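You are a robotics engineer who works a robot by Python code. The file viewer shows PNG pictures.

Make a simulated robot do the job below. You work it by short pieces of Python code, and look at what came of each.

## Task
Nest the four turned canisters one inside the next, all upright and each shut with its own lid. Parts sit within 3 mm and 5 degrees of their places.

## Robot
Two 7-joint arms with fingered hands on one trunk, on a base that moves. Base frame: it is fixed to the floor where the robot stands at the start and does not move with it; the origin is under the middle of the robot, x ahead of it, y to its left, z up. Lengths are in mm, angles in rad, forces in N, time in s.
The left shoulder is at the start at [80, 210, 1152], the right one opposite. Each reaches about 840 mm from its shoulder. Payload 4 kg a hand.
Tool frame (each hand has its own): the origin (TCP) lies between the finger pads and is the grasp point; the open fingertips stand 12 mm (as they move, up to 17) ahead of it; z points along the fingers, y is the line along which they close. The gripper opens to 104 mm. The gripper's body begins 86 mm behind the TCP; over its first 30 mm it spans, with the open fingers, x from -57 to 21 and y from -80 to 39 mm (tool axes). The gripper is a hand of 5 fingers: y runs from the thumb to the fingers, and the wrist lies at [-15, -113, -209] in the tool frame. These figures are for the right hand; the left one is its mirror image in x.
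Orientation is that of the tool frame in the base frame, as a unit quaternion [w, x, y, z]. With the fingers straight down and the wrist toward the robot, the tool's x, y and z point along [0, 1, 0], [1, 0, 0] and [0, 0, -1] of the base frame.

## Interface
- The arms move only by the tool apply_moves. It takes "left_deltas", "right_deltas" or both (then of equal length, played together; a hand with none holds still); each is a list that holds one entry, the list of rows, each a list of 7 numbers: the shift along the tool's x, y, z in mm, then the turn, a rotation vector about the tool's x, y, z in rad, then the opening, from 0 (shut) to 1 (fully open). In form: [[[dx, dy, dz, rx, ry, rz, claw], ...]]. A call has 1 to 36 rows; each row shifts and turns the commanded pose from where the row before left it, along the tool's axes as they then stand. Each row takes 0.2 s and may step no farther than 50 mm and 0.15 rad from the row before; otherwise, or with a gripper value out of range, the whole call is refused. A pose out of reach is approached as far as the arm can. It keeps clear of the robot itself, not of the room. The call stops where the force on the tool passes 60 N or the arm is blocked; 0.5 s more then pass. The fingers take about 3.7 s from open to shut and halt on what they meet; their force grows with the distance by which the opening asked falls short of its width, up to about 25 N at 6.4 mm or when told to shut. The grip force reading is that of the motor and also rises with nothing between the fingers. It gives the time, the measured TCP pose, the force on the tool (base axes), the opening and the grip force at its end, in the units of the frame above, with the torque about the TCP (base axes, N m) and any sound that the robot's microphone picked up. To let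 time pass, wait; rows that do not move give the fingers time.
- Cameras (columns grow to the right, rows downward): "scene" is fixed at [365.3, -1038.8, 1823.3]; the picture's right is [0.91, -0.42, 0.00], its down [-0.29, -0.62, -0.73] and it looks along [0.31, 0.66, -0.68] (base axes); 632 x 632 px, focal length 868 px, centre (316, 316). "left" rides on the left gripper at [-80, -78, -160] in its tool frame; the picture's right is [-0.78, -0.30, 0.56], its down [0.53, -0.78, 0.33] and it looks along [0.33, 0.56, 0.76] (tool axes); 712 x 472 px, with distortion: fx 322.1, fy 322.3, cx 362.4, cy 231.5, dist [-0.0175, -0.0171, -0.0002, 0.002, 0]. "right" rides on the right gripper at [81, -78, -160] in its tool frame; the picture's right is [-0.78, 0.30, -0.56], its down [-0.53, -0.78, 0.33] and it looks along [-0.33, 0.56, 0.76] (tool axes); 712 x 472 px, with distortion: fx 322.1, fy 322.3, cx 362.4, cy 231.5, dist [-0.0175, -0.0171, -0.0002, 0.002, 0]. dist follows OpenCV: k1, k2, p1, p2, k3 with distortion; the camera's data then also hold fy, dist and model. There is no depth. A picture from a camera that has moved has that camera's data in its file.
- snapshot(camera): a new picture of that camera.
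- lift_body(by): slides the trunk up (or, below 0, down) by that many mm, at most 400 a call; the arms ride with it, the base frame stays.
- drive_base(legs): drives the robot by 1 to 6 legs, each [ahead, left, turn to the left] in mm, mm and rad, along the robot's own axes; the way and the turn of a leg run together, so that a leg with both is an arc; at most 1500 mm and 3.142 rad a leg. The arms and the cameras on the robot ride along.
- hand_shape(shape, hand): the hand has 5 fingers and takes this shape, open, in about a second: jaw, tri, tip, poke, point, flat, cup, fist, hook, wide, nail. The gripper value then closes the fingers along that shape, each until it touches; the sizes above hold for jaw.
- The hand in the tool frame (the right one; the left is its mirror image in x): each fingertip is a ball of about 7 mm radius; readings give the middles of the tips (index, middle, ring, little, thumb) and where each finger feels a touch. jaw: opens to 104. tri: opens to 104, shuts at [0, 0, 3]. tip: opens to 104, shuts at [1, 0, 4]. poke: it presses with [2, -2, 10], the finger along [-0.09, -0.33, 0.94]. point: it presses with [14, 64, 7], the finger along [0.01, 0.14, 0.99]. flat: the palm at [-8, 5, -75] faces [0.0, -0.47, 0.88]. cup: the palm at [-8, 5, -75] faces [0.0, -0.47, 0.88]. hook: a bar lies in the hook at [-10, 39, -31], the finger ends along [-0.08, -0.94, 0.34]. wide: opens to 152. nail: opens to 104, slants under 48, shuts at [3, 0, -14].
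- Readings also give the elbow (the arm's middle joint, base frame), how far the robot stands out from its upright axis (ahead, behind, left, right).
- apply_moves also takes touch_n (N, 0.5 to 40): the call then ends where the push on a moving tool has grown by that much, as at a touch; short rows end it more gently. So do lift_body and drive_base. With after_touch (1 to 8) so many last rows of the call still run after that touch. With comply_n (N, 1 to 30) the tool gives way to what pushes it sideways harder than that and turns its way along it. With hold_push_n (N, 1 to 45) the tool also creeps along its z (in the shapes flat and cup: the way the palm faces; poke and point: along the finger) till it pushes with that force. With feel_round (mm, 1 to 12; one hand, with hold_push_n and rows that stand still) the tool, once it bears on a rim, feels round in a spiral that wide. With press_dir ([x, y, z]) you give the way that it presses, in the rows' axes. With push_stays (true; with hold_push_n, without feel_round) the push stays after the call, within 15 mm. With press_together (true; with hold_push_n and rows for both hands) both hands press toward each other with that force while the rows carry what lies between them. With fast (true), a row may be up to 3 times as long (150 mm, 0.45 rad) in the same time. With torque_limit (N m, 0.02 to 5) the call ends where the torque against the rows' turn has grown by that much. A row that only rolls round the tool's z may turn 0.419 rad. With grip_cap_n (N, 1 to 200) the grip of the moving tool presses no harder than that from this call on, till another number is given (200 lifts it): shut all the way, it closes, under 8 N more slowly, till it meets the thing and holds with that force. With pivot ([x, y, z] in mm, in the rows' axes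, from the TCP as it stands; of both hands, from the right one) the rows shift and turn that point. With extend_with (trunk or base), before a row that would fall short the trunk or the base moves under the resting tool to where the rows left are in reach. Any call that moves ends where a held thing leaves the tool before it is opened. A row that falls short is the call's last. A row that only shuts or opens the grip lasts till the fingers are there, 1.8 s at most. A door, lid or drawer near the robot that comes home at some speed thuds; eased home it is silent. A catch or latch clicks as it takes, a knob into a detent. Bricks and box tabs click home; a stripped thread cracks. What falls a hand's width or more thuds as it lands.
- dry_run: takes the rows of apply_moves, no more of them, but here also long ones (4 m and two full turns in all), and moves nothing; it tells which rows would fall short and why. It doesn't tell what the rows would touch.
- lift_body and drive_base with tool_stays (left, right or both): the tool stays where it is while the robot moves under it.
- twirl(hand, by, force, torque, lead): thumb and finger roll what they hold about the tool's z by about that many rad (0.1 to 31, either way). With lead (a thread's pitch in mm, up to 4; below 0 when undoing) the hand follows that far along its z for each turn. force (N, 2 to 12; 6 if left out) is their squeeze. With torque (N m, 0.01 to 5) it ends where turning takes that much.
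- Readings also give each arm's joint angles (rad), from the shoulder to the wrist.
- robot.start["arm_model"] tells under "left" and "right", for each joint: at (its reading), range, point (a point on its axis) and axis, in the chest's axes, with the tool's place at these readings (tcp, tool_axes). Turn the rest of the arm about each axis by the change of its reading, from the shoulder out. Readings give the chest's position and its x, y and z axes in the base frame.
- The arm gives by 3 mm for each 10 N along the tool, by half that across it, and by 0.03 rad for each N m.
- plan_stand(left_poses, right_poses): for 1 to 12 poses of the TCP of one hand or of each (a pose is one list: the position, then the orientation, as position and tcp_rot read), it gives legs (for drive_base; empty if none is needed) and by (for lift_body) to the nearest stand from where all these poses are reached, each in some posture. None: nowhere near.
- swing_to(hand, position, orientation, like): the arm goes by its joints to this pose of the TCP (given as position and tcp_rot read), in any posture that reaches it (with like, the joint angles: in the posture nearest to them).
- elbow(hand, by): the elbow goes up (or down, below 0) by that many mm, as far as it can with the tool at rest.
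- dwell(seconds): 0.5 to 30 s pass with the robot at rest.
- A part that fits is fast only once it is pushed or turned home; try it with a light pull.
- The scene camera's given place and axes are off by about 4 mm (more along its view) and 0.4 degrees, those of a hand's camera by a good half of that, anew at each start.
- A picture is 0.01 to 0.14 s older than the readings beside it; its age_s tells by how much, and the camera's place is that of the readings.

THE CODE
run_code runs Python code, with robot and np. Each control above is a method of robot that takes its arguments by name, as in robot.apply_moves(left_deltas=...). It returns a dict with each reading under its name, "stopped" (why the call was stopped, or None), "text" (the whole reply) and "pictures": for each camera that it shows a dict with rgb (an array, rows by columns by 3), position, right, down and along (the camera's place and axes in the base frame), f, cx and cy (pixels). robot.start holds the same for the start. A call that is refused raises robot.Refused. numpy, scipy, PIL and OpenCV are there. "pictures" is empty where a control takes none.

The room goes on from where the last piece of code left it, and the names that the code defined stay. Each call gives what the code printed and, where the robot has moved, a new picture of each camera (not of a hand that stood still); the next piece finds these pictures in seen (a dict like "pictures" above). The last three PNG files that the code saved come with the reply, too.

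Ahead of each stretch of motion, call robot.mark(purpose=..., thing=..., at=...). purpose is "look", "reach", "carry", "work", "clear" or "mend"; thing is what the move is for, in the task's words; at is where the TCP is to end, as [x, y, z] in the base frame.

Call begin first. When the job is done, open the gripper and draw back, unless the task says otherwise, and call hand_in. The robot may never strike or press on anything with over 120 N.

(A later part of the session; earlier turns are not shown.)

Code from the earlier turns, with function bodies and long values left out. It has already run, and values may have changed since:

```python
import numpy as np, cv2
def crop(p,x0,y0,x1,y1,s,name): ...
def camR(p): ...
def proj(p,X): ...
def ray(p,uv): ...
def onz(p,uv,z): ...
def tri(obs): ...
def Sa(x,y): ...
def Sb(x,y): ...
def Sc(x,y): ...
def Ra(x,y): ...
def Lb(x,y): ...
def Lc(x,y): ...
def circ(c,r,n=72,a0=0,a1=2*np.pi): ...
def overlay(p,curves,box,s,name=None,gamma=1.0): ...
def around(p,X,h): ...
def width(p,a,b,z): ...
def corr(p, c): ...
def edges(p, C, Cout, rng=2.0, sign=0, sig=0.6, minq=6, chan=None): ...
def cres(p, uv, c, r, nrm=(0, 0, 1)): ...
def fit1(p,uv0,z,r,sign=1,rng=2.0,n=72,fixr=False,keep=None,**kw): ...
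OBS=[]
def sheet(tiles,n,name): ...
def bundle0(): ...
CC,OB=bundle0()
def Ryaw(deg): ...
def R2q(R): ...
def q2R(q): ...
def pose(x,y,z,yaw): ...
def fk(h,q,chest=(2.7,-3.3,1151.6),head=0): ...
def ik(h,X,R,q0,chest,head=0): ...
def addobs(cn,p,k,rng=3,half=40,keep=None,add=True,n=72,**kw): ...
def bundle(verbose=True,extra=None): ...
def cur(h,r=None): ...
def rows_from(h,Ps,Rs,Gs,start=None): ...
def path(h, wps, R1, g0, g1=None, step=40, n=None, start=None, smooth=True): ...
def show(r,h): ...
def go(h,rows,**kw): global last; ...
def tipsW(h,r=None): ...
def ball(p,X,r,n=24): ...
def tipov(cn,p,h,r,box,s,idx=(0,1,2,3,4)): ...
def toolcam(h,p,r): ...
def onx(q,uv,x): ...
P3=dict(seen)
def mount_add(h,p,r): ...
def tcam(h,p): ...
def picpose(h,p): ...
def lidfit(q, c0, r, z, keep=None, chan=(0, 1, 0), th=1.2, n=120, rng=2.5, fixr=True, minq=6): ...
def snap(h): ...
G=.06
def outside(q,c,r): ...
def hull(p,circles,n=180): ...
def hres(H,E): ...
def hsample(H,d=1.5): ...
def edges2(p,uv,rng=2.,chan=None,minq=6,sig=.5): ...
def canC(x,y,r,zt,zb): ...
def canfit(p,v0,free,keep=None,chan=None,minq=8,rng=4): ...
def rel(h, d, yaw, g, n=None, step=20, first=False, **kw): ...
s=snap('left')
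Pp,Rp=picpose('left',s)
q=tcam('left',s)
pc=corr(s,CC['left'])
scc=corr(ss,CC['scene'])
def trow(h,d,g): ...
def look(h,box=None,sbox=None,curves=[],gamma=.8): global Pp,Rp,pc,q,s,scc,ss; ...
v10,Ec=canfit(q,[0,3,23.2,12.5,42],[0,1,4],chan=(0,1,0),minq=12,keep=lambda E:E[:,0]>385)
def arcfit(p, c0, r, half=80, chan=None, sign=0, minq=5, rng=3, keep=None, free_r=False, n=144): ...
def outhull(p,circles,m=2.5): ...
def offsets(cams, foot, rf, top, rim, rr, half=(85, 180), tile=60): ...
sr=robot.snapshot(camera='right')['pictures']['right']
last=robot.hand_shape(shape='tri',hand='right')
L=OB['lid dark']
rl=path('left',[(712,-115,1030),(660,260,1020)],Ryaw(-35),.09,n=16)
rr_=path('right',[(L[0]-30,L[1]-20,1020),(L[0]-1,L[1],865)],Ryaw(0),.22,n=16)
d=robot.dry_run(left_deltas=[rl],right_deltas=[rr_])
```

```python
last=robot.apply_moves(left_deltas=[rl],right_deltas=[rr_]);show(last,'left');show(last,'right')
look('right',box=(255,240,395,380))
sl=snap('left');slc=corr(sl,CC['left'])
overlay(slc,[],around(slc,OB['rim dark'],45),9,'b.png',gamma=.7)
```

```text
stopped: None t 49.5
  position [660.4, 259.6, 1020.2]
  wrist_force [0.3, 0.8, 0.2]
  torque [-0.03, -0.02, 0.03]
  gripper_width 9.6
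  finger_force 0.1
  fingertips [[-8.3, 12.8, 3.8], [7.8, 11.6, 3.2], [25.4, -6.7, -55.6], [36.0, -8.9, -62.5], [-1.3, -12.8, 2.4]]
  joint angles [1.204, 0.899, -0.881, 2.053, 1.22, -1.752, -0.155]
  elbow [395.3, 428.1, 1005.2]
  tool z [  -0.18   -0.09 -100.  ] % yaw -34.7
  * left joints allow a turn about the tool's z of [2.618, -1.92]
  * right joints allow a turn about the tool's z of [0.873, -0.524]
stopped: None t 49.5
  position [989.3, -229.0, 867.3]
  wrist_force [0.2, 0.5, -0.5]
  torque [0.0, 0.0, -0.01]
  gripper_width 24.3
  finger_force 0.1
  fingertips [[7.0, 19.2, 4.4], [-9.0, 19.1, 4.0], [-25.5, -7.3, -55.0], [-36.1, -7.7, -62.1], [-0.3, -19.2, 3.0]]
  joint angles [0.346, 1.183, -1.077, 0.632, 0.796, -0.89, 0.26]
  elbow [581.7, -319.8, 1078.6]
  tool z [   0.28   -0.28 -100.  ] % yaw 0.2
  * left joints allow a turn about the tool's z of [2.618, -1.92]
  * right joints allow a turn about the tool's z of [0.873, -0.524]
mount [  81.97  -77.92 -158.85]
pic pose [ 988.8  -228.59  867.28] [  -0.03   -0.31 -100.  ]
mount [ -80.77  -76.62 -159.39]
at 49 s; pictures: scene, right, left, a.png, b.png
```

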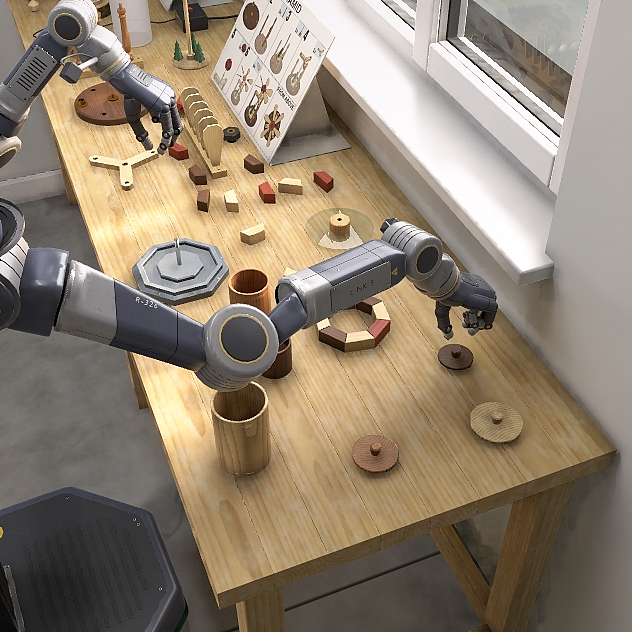

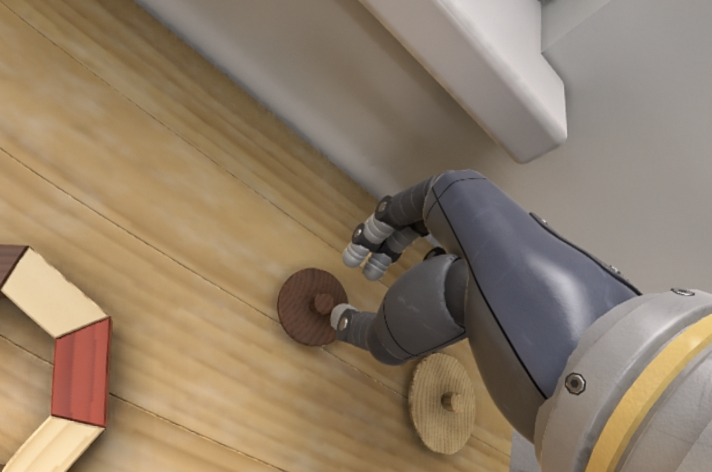

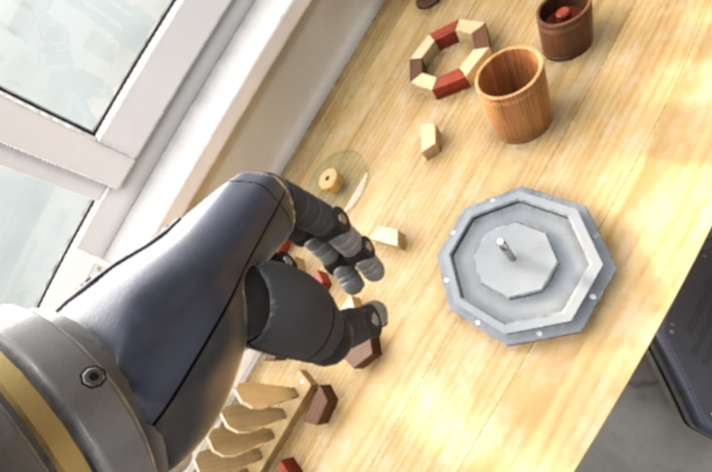

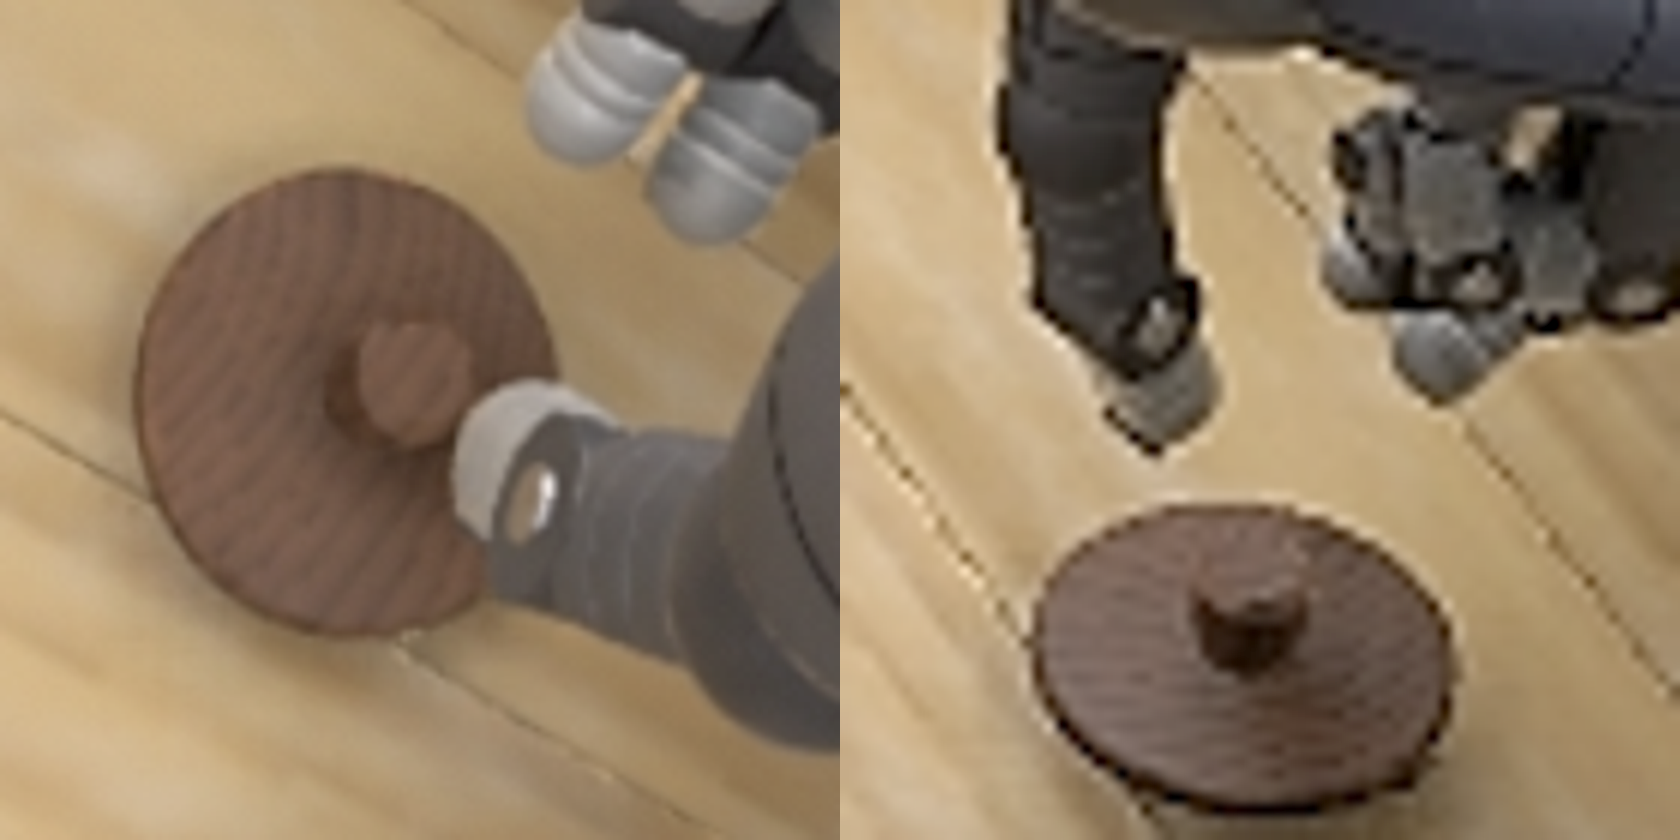

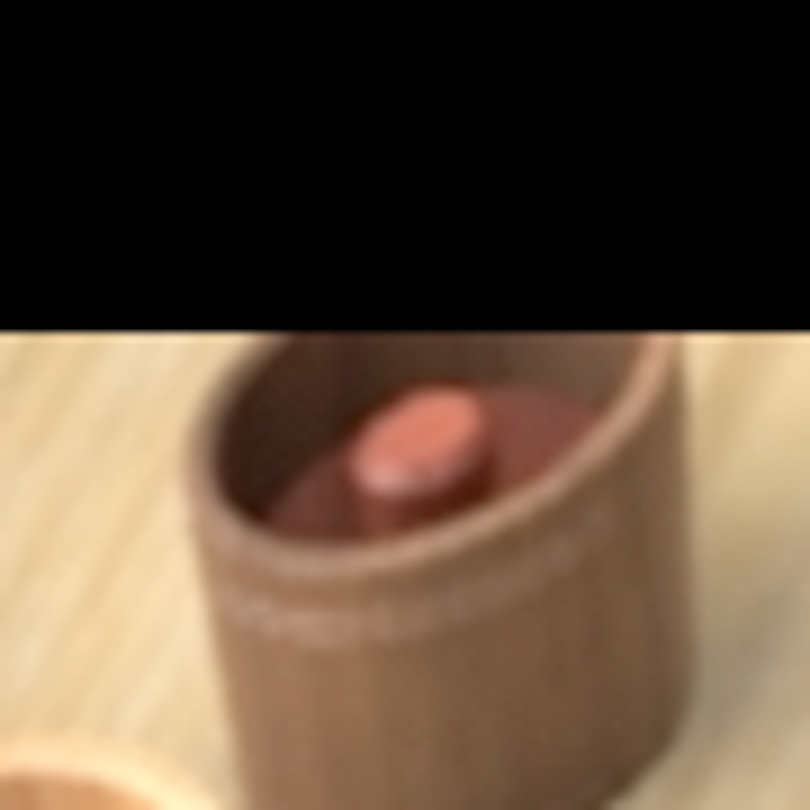

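```python
ql=tcam('left',P3['left'])
print('left ',onz(ql,[(372.4,263.1),(350.2,274.5)],0).ravel(),onz(ql,(377.8,333.8),-16))
print('right',onz(q,[(352,257),(372.5,270.3)],0).ravel(),onz(q,(343.2,323.2),-16))
c,rr,E,sd=lidfit(pc,OB['lid dark'][:2],29,809.4,fixr=False,minq=12);print(c,rr,len(E),sd,'in tool',Rp.T@(c-Pp))
cD=c.copy()
co,ro,Eo,sd=lidfit(pc,OB['lid oak'][:2],40,809.4,fixr=False,chan=None,minq=4);print(co,ro,len(Eo),sd)
OBS.append(('right',s,'lid dark',E));OBS.append(('right',s,'lid oak',Eo))
overlay(pc,[E,Eo,circ(c+[0,0,16.5],5.7,24),circ(co+[0,0,16.5],5.7,24)],(260,250,500,470),5,'a.png')
t=addobs('left',sl,'rim cherry')
```

```text
left  [-9.28 16.69  0.    7.55 18.35  0.  ] [[ -5.75 -27.74 -16.  ]]
right [11.83 18.17  0.   -4.88 18.15  0.  ] [[ 10.27 -27.4  -16.  ]]
[ 989.2  -227.81  809.4 ] 28.658076386792448 94 0.13365185495009874 in tool [ 0.96  0.42 57.87]
[ 971.39 -372.38  809.4 ] 38.807120036652854 72 0.27713962977214146
left rim cherry [725.38  -0.14 889.6 ] 30.2 72 0.19 d [-0.18 -1.69  0.  ]
at 49 s; pictures: a.png
```

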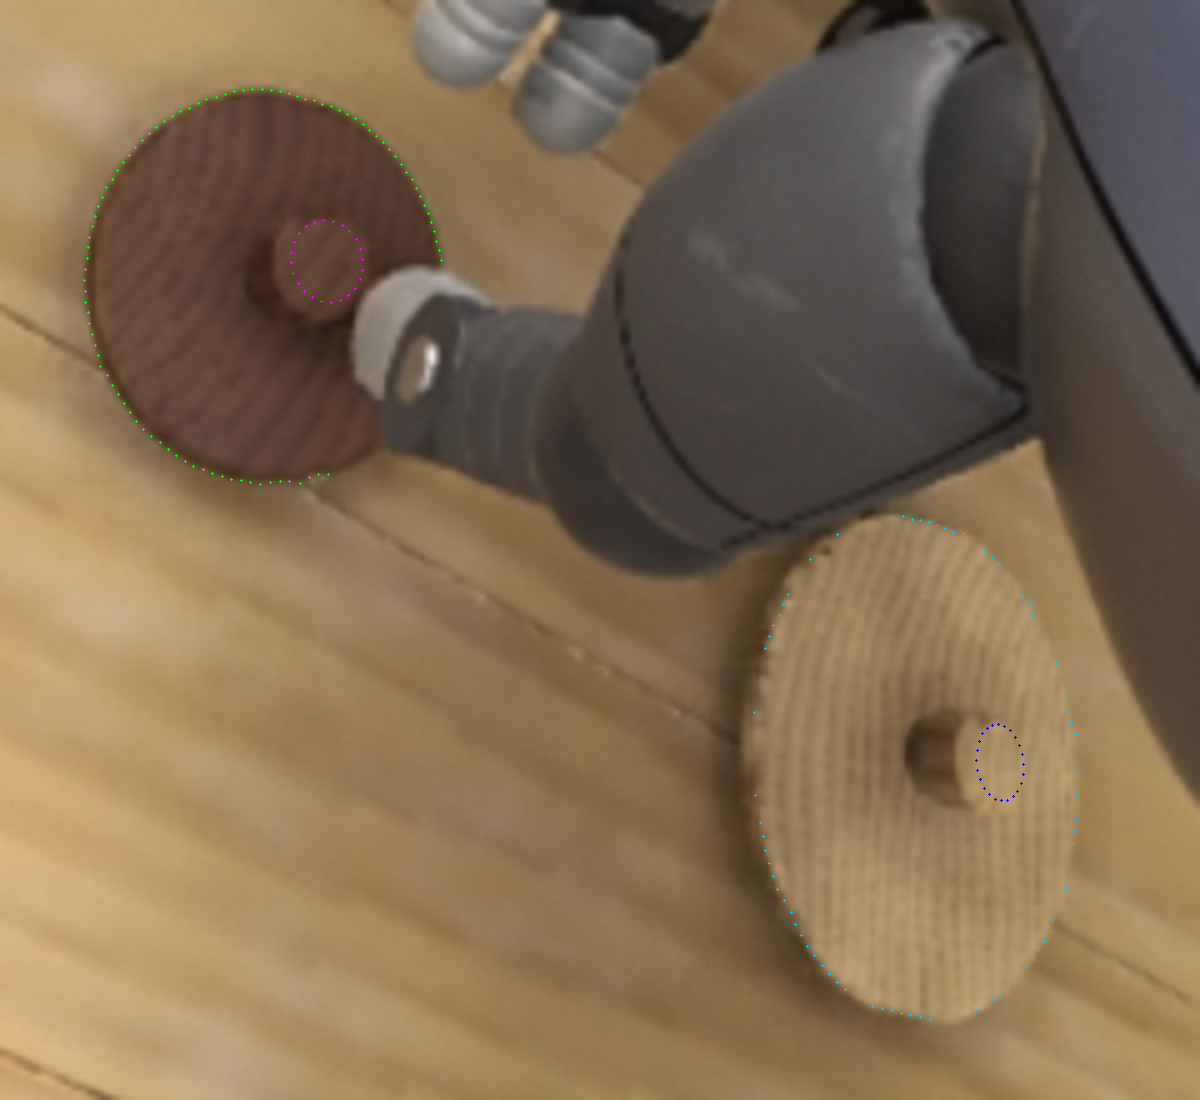

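```python
r=rel('right',(-2.2,-.2,-43.2),0,.22,n=6,first=True)
look('right',box=(280,220,420,360),gamma=.7)
c,rr,E,sd=lidfit(pc,cD[:2],28.7,809.4,fixr=False,minq=12);ct=Rp.T@(c-Pp);print(c,rr,len(E),sd,'in tool',ct)
ft=np.array(last['right_fingertips'])
overlay(q,[E,circ(ct-[0,0,15.5],5.7,24),np.vstack([ball(q,ft[i],7) for i in (0,1,4)])],(280,220,420,360),7,'b.png',gamma=.7)
```

```text
stopped: None t 51.1
  position [988.0, -228.7, 823.0]
  wrist_force [0.0, 0.3, -0.5]
  torque [0.02, -0.05, -0.02]
  gripper_width 24.3
  finger_force 0.0
  fingertips [[7.0, 19.2, 4.4], [-9.0, 19.1, 4.0], [-25.5, -7.3, -55.0], [-36.1, -7.7, -62.1], [-0.3, -19.2, 3.0]]
  joint angles [0.311, 1.127, -1.065, 0.539, 0.787, -0.791, 0.232]
  elbow [578.5, -307.4, 1063.7]
  tool z [  -0.14    0.14 -100.  ] % yaw -0.2
  * right joints allow a turn about the tool's z of [0.873, -0.524]
mount [  81.1   -78.35 -159.27]
pic pose [ 987.67 -228.74  823.33] [  -0.21    0.24 -100.  ]
[ 989.54 -226.93  809.4 ] 28.437432571220693 62 0.10273737429855455 in tool [ 1.78  1.9  13.93]
at 51 s; pictures: scene, right, a.png, b.png
```

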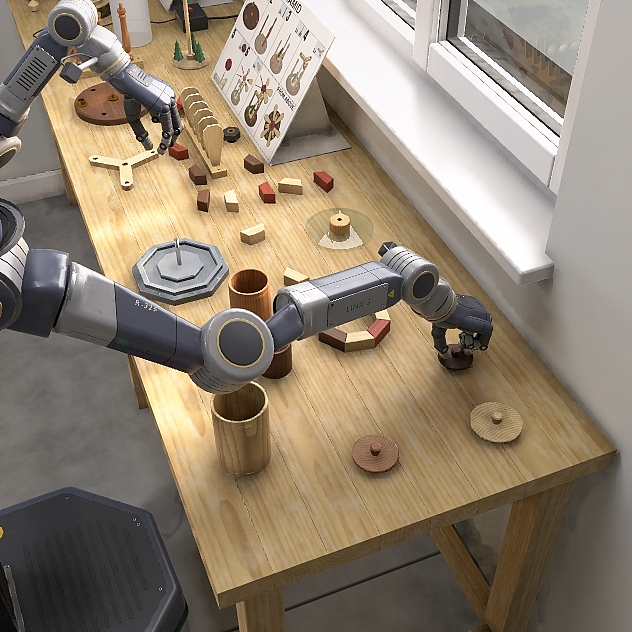

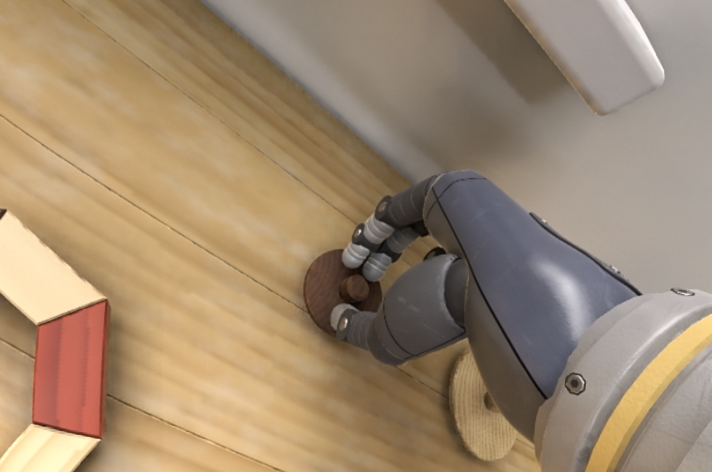

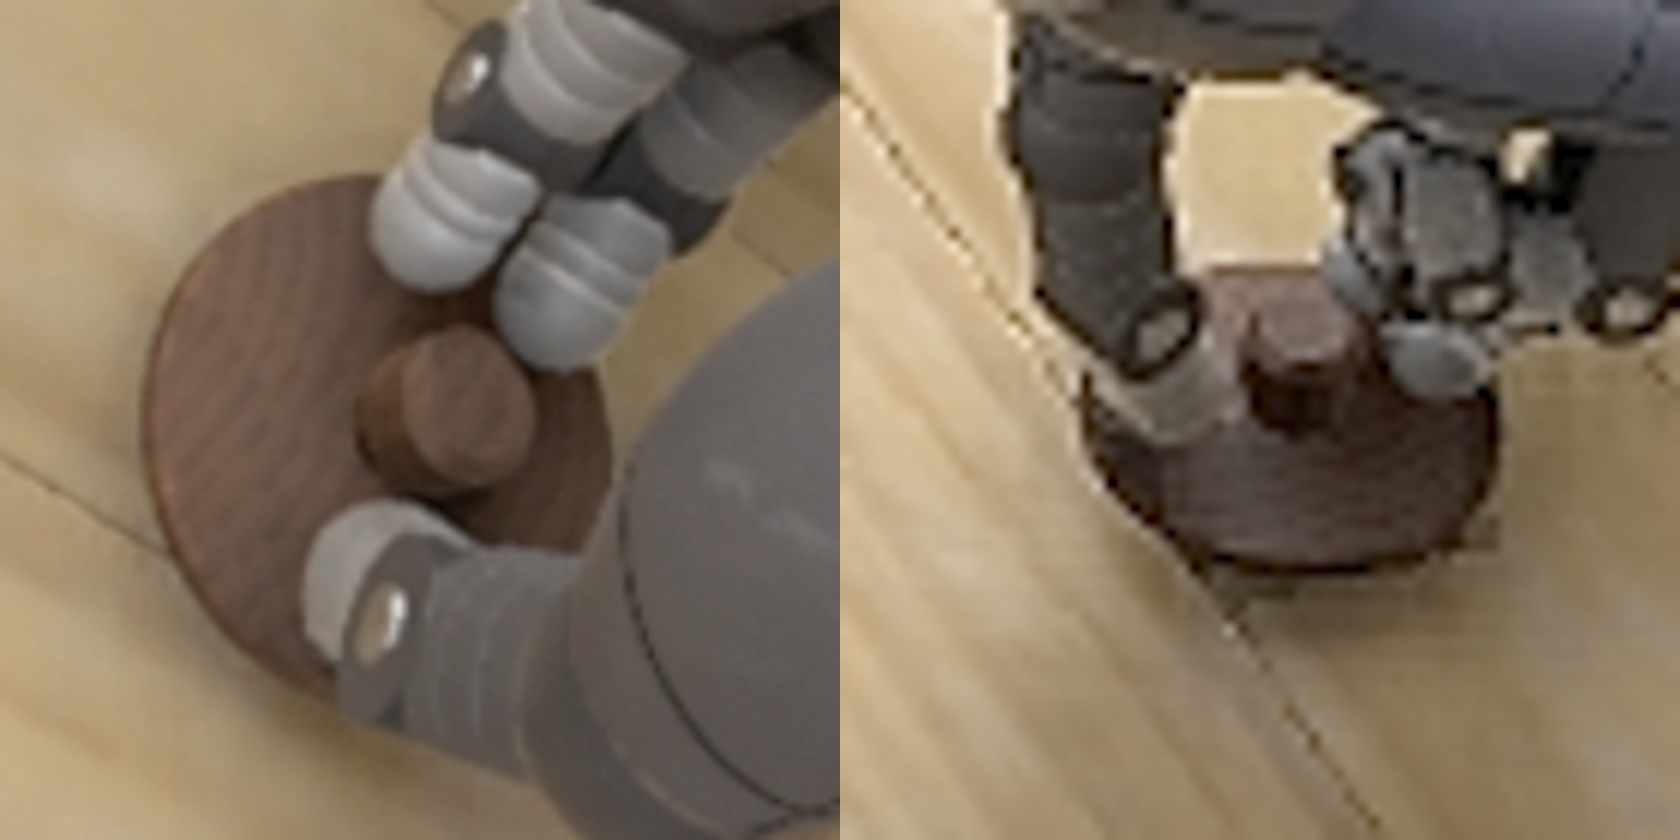

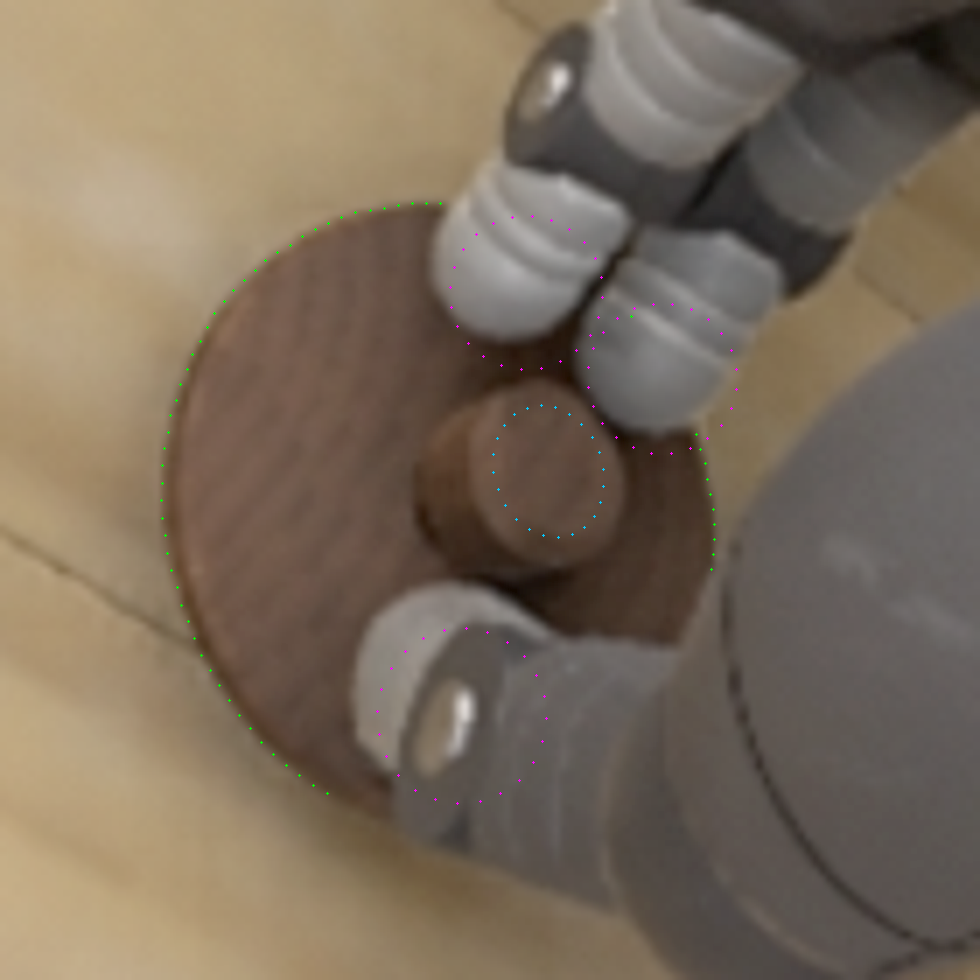

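```python
E0=E;ct0=ct
r=go('right',[[0,0,0,0,0,0,G]]*3,grip_cap_n=10)
look('right',box=(280,220,420,360),curves=[E0],gamma=.7)
ct,rr,E,sd=lidfit(q,ct0[:2],28.45,13.9,fixr=False,minq=12);print(ct,rr,len(E),sd)
overlay(q,[E,circ(ct-[0,0,15.5],5.7,24)],(280,220,420,360),7,'b.png',gamma=.7)
```

```text
stopped: None t 52.8
  position [988.3, -228.5, 823.4]
  wrist_force [0.7, -0.2, -0.6]
  torque [0.0, -0.01, 0.02]
  gripper_width 12.0
  finger_force 6.7
  fingertips [[7.4, 11.4, 3.3], [-9.1, 13.3, 3.4], [-24.8, -7.0, -62.6], [-35.7, -7.6, -67.3], [1.5, -11.7, 2.3]]
  joint angles [0.311, 1.129, -1.065, 0.541, 0.787, -0.791, 0.232]
  elbow [578.5, -307.4, 1063.7]
  tool z [  -0.14    0.14 -100.  ] % yaw -0.2
  * left_mean force [-0.16, 0.05, -0.11]
  * right_mean force [0.1, 0.18, 0.12]
  * right_touch [[4.1, 7.8, 2.9], [-5.0, 7.9, 3.4], None, None, [-0.3, -7.0, 2.3]]
  * right joints allow a turn about the tool's z of [0.873, -0.524]
mount [  81.    -78.55 -159.27]
pic pose [ 988.02 -228.57  823.71] [  -0.12    0.24 -100.  ]
[ 1.74  2.21 13.9 ] 28.326846102251483 66 0.11585242702289082
at 53 s; pictures: scene, right, a.png, b.png
```

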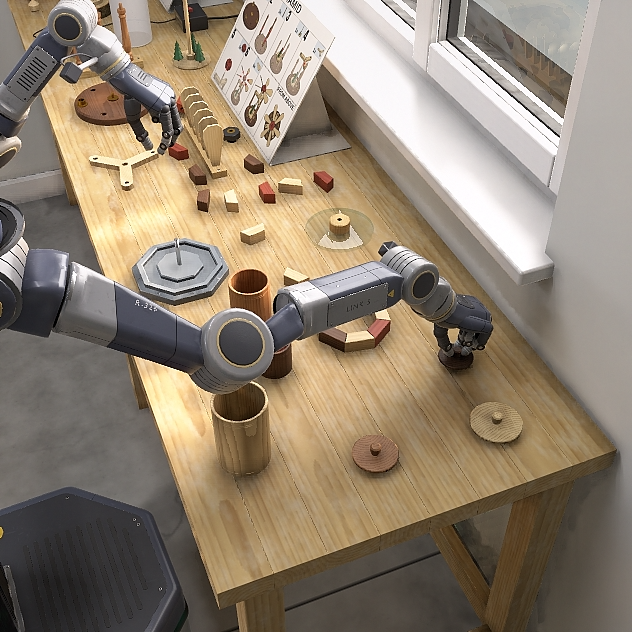

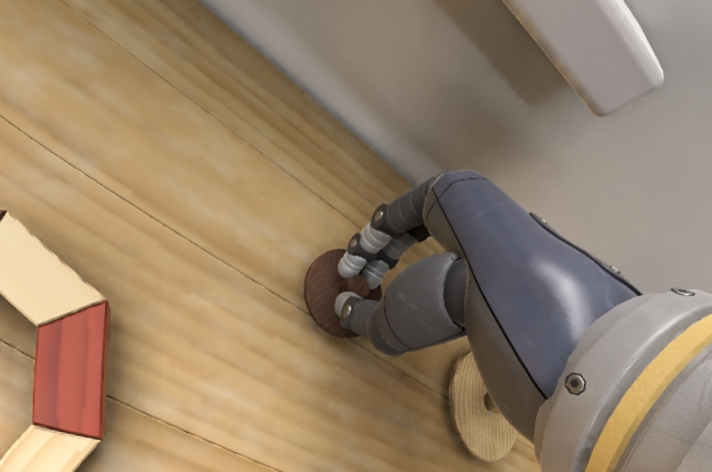

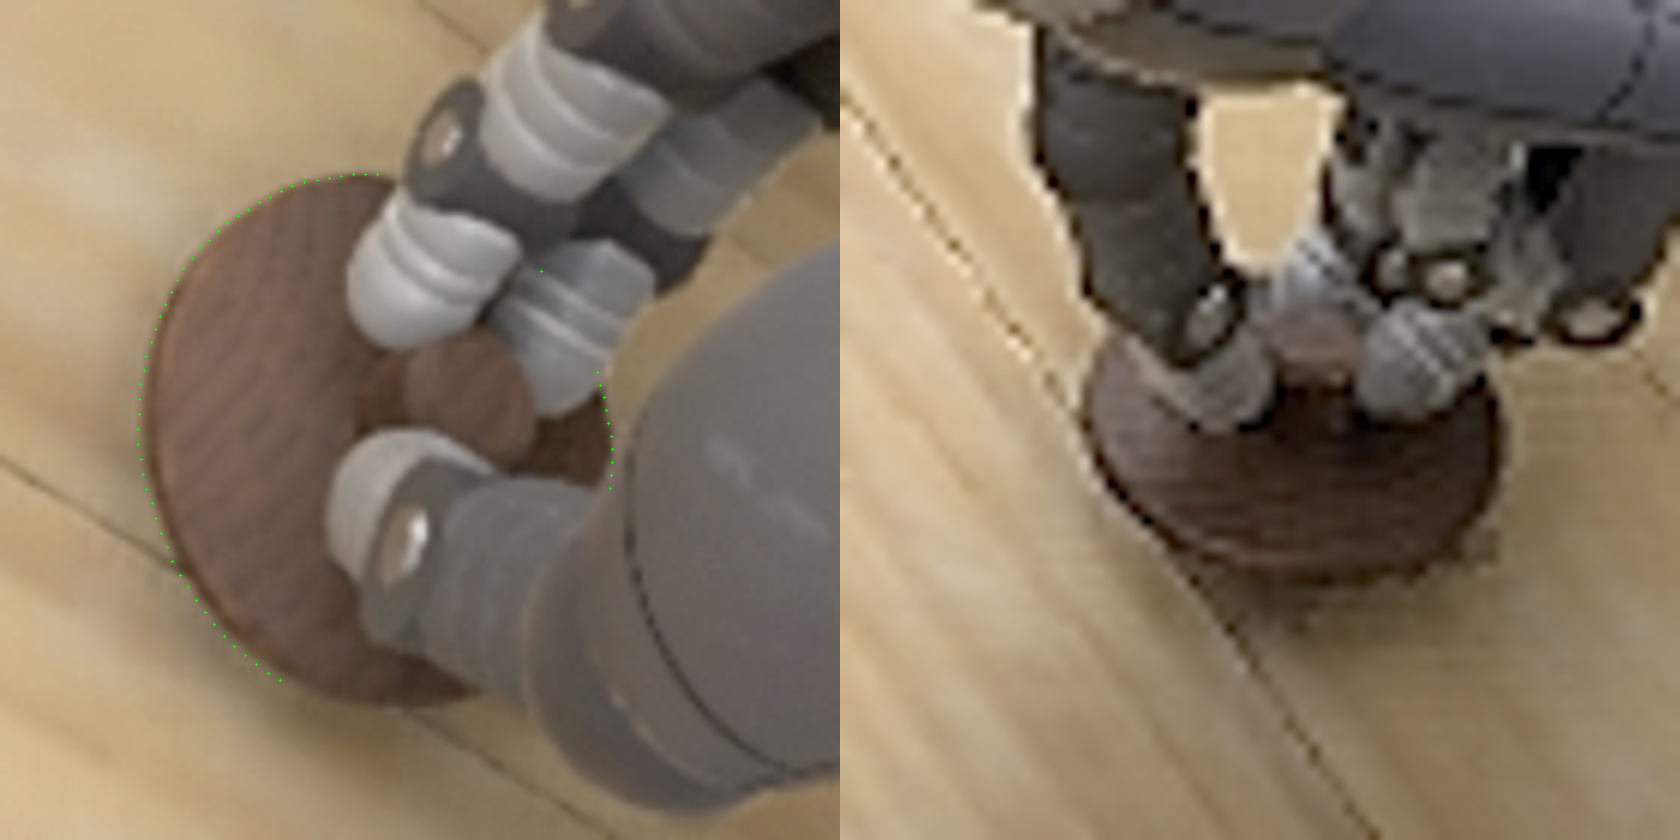

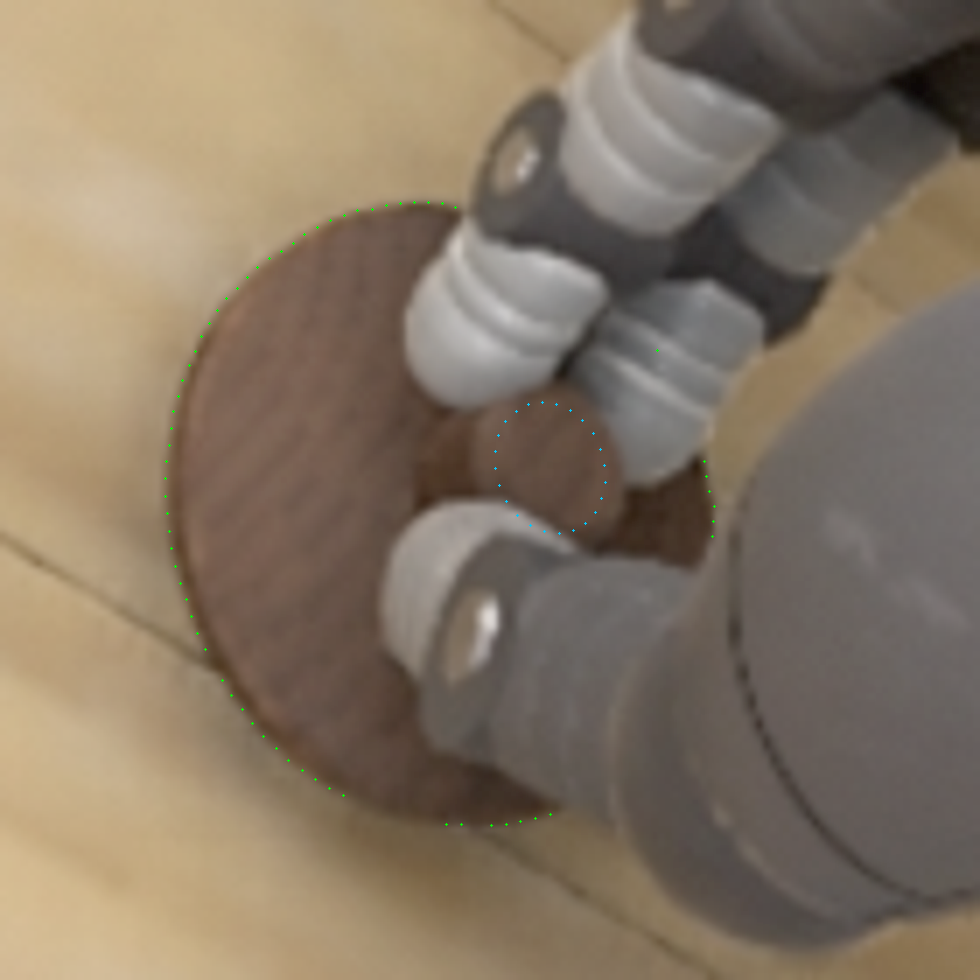

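```python
ctD=ct.copy();ED=E
C=np.array([717.3,-116.6]);tgt=np.array([C[0],C[1],930])-Ryaw(20)@np.array([ct[0],ct[1],0])
robot.mark(purpose="carry",thing="lid of the dark canister",at=[float(tgt[0]),float(tgt[1]),878])
rows=path('right',[(986,-228,930),(tgt[0]+30,tgt[1]-12,945),tgt],Ryaw(20),G,step=36)
d=robot.dry_run(right_deltas=[rows]);print(len(rows),d['text'])
if 'every row is in reach' in d['text']: r=go('right',rows)
look('right',box=(240,220,408,360),curves=[ED],gamma=.7)
```

```text
13 every row is in reach
right fingertips at the last pose, as now bent (base frame): [[722.0, -106.0, 927.0], [730.0, -121.0, 927.0], [716.0, -143.0, 993.0], [720.0, -154.0, 998.0], [703.0, -121.0, 928.0]]
stopped: None t 56.1
  position [714.1, -117.8, 930.4]
  wrist_force [0.5, 0.3, -0.4]
  torque [0.02, 0.01, -0.01]
  gripper_width 12.1
  finger_force 6.9
  fingertips [[8.5, 10.1, 3.0], [-8.9, 11.5, 3.3], [-24.8, -4.3, -66.1], [-37.2, -5.0, -71.6], [0.6, -12.2, 1.9]]
  joint angles [0.867, 0.874, -1.361, 2.002, 0.632, -1.438, 0.525]
  elbow [462.1, -397.0, 1006.3]
  tool z [  -0.21    0.39 -100.  ] % yaw 20.1
  * right_touch [[4.1, 7.2, 3.5], [-7.1, 8.1, 2.8], None, None, [-0.7, -5.6, 2.4]]
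  * right joints allow a turn about the tool's z of [0.873, -3.491]
mount [  81.59  -77.62 -158.99]
pic pose [ 714.33 -117.68  930.48] [  -0.25    0.29 -100.  ]
at 56 s; pictures: scene, right, a.png
```

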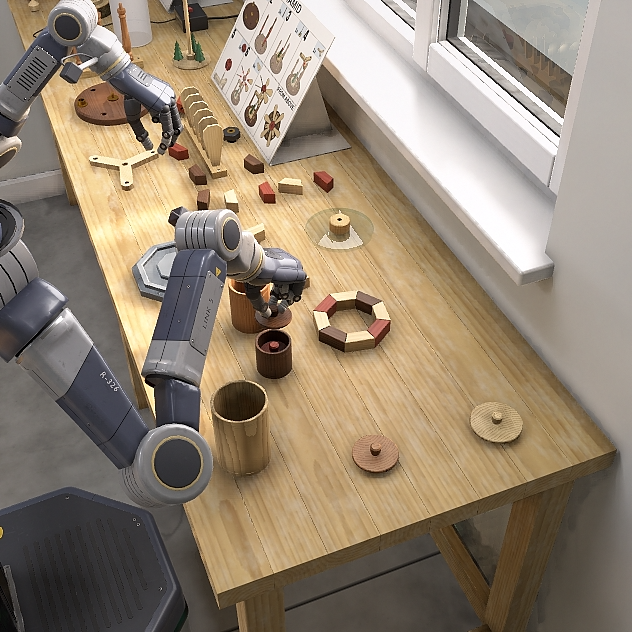

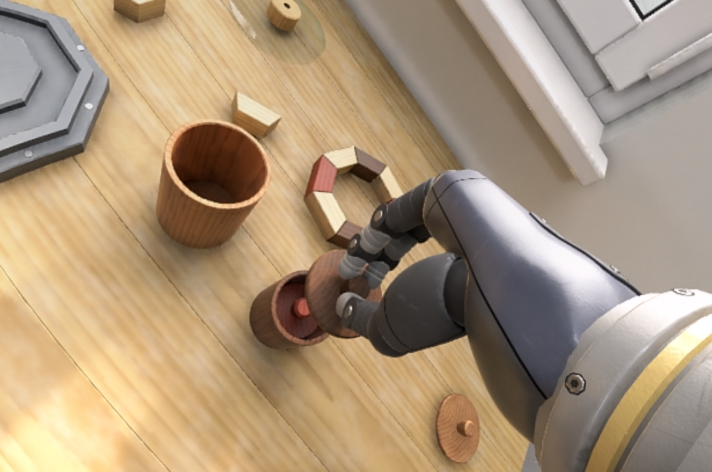

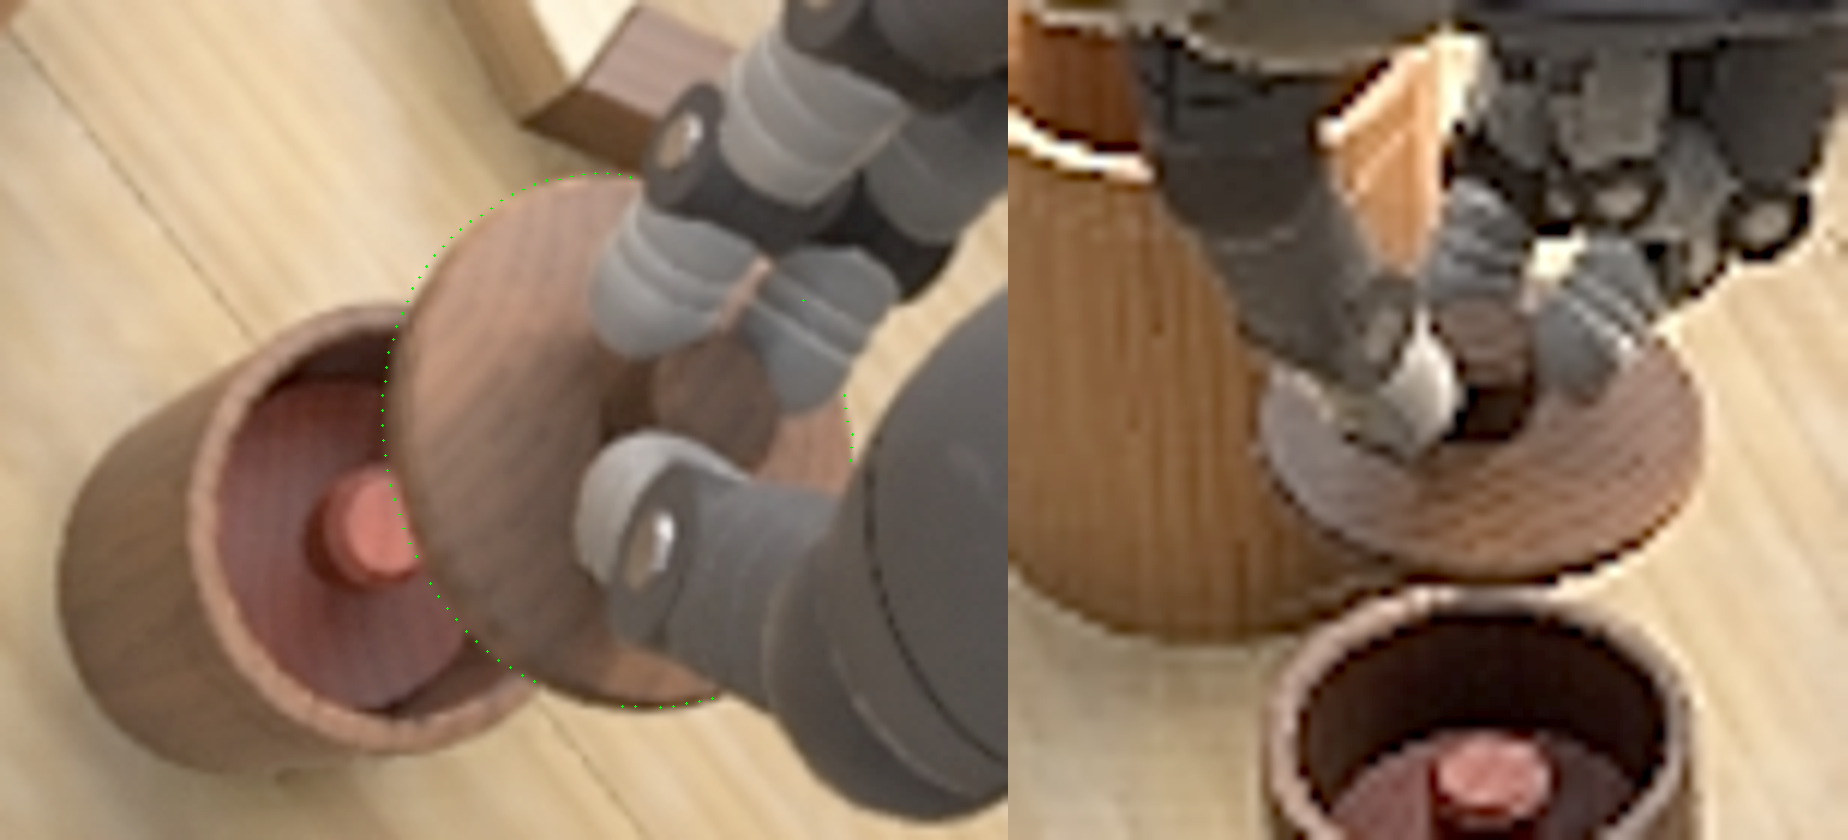

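```python
t=addobs('right',s,'rim cherry',half=70)
def lidoff(cams,lid,rl,rim,rr,halfrim=180):
    A=[];b=[];T=[]
    for nme,p,w in cams:
        print(nme)
        if nme=='scene':
            c1,E1=arcfit(p,lid-[0,0,1.2],rl,100,chan=(.33,.33,.33),rng=2);c1=c1+[0,0,1.2]
        else:
            c1,r1,E1,sd=lidfit(p,lid[:2],rl,lid[2],fixr=False,minq=10,rng=2);print('  lid',c1,round(r1,2),len(E1),round(sd,2))
        keep=outhull(p,[circ(c1,rl),circ(c1-[0,0,9],rl-4)])
        arcfit(p,rim,rr,halfrim,sign=1,keep=keep,free_r=True)
        c2,E2=arcfit(p,rim,rr,halfrim,sign=1,keep=keep)
        k=(c1-p['position'])[:2]/(c1-p['position'])[2]
        print('  need shift',(c2-c1)[:2],'slope',k)
        A+= [w*np.array([1,0,k[0]]),w*np.array([0,1,k[1]])];b+=list(w*(c2-c1)[:2])
        hh=int(1.7*rr*p['f']/np.linalg.norm(c2-p['position']))+12
        T.append(cv2.resize(overlay(p,[E1,E2],around(p,(c1+c2)/2,hh),max(2,400//hh),gamma=.75),(800,800)))
    A.append([0,0,.3]);b.append(0)
    x=np.linalg.lstsq(np.array(A),np.array(b),rcond=None)[0];print('shift, dz',x);sheet(T,len(T),'b.png');return x
rimD=np.array([717.3,-116.6,858.88])
x=lidoff([('right',pc,1),('scene',scc,.6)],Pp+Rp@ctD,28.7,rimD,25.1)
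```

```text
right rim cherry [723.93   2.55 889.6 ] 30.91 59 0.28 d [-1.62  1.    0.  ]
right
  lid [ 715.65 -115.74  916.59] 28.17 39 0.17
  arc [ 715.46 -114.99  858.88] 25.04 83 0.21
  arc [ 715.53 -115.01  858.88] 25.1 83 0.21
  need shift [-0.12  0.74] slope [-0.59  0.27]
scene
  arc [ 712.63 -115.61  915.39] 28.7 33 0.42
  arc [ 717.57 -116.48  858.88] 24.94 117 0.16
  arc [ 717.59 -116.38  858.88] 25.1 116 0.18
  need shift [ 4.96 -0.77] slope [-0.39 -1.02]
shift, dz [2.01 0.44 1.46]
at 56 s; pictures: b.png
```

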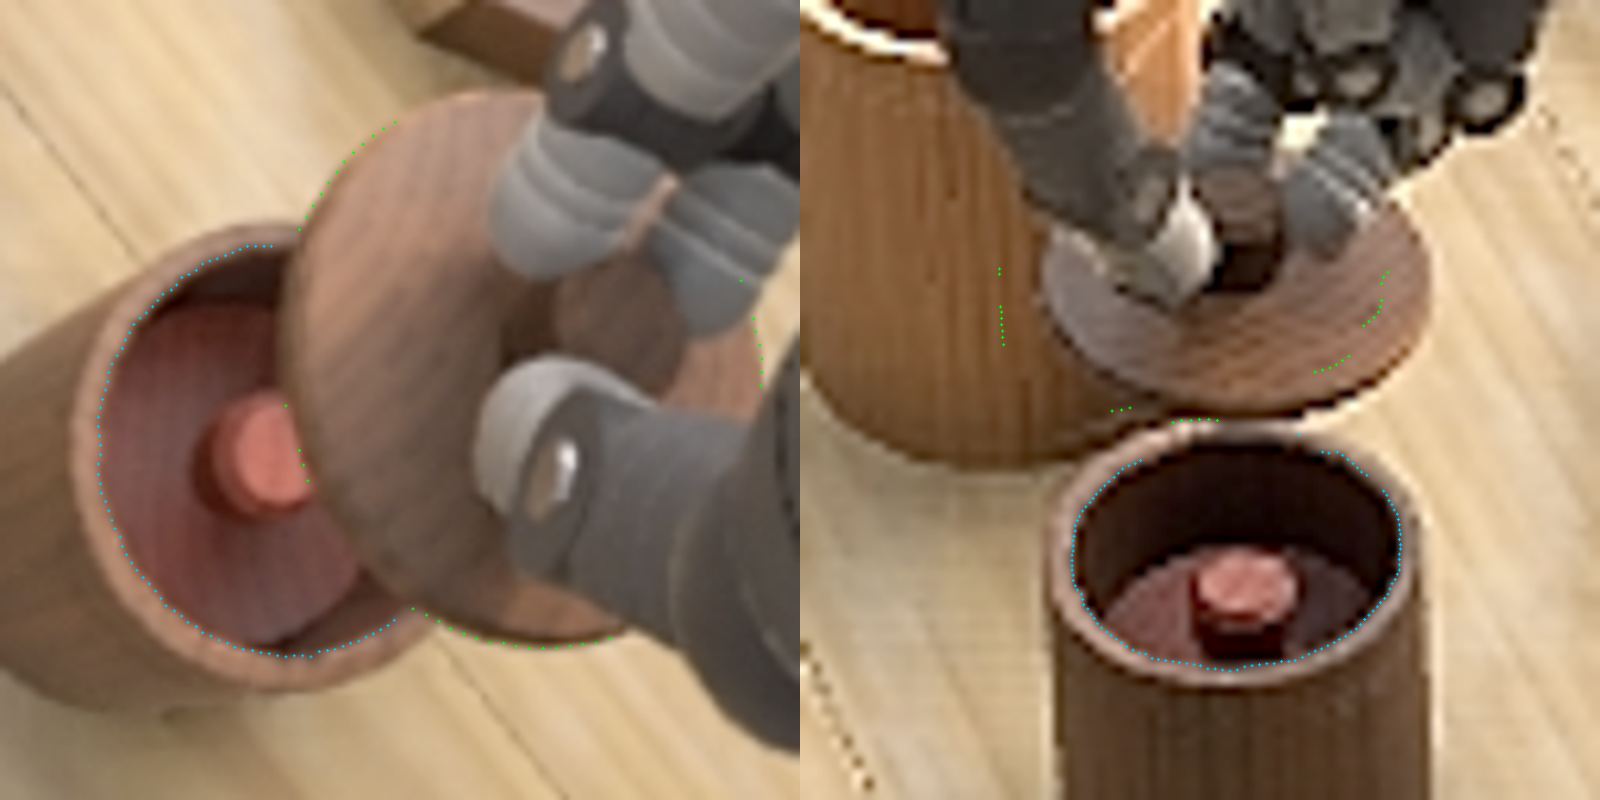

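```python
Lw=Pp+Rp@ctD
c1,E1=arcfit(scc,Lw+[3.5,-1,-1.2],28.7,110,sign=0,rng=2,minq=10)
c1b,E1b=arcfit(scc,c1,28.7,110,sign=0,rng=1.5,minq=10,free_r=True)
overlay(scc,[E1,circ(c1,28.7),circ(c1+[0,0,16.7],5.7,24)],around(scc,c1,30),14,'a.png',gamma=.7)
cv2.imwrite('b.png',t[...,::-1])
import inspect
```

```text
arc [ 720.69 -116.11  915.39] 28.7 49 0.27
  arc [ 720.01 -117.83  915.39] 27.82 69 0.3
at 56 s; pictures: a.png, b.png
```

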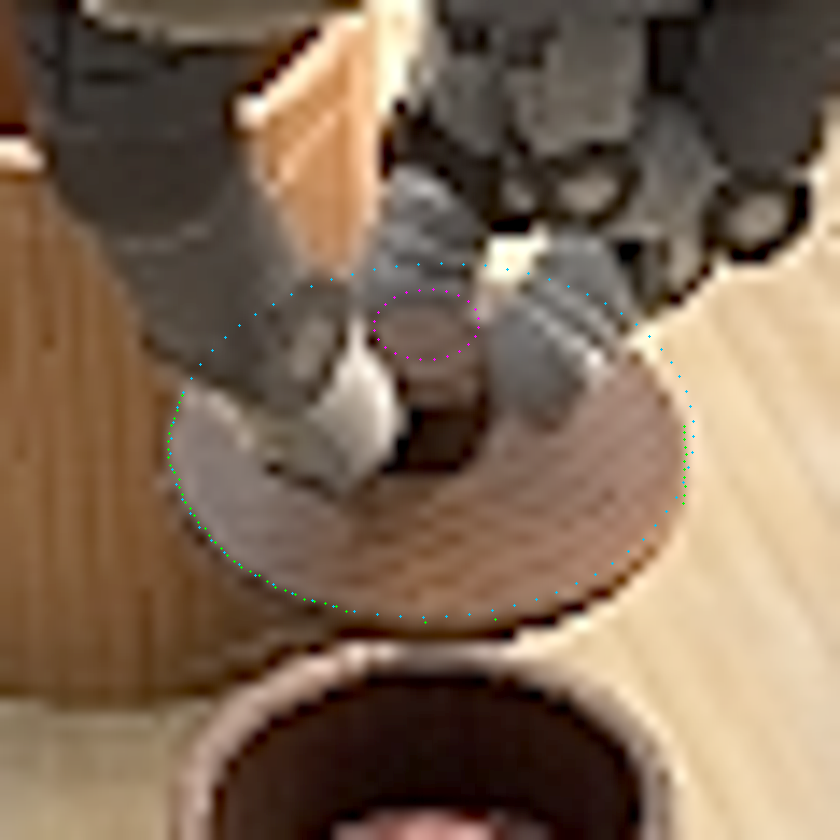

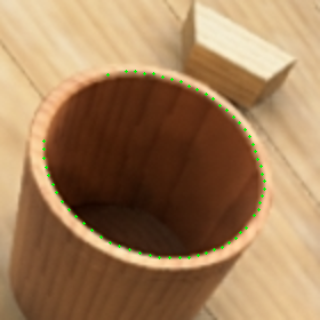

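```python
r=rel('right',(-1.3,1.0,-43.5),20,G,n=6,first=True)
look('right',box=(240,220,408,360),curves=[ED],gamma=.7)
x=lidoff([('right',pc,1)],Pp+Rp@ctD,28.5,rimD,25.1)
```

```text
stopped: None t 58.0
  position [713.4, -115.2, 886.3]
  wrist_force [0.1, 0.0, 0.3]
  torque [0.01, -0.02, -0.03]
  gripper_width 12.2
  finger_force 7.3
  fingertips [[8.5, 10.1, 3.0], [-8.9, 11.5, 3.3], [-24.8, -4.3, -66.1], [-37.2, -5.0, -71.6], [0.6, -12.2, 1.9]]
  joint angles [0.942, 0.784, -1.496, 1.96, 0.522, -1.321, 0.499]
  elbow [435.9, -390.5, 988.3]
  tool z [   0.28    0.05 -100.  ] % yaw 20.0
  * right_touch [[4.4, 7.6, 3.0], [-6.9, 7.4, 3.1], None, None, [-0.8, -5.6, 2.1]]
  * right joints allow a turn about the tool's z of [1.047, -3.491]
mount [  80.31  -77.53 -158.56]
pic pose [ 714.21 -116.48  886.23] [   0.39   -0.21 -100.  ]
right
  lid [ 715.53 -114.81  872.33] 28.45 36 0.18
  arc [ 717.3  -116.16  858.88] 26.79 26 0.27
  arc [ 715.47 -115.48  858.88] 25.1 31 0.38
  need shift [-0.06 -0.66] slope [-0.6   0.28]
shift, dz [-0.06 -0.66 -0.  ]
at 58 s; pictures: scene, right, a.png, b.png
```

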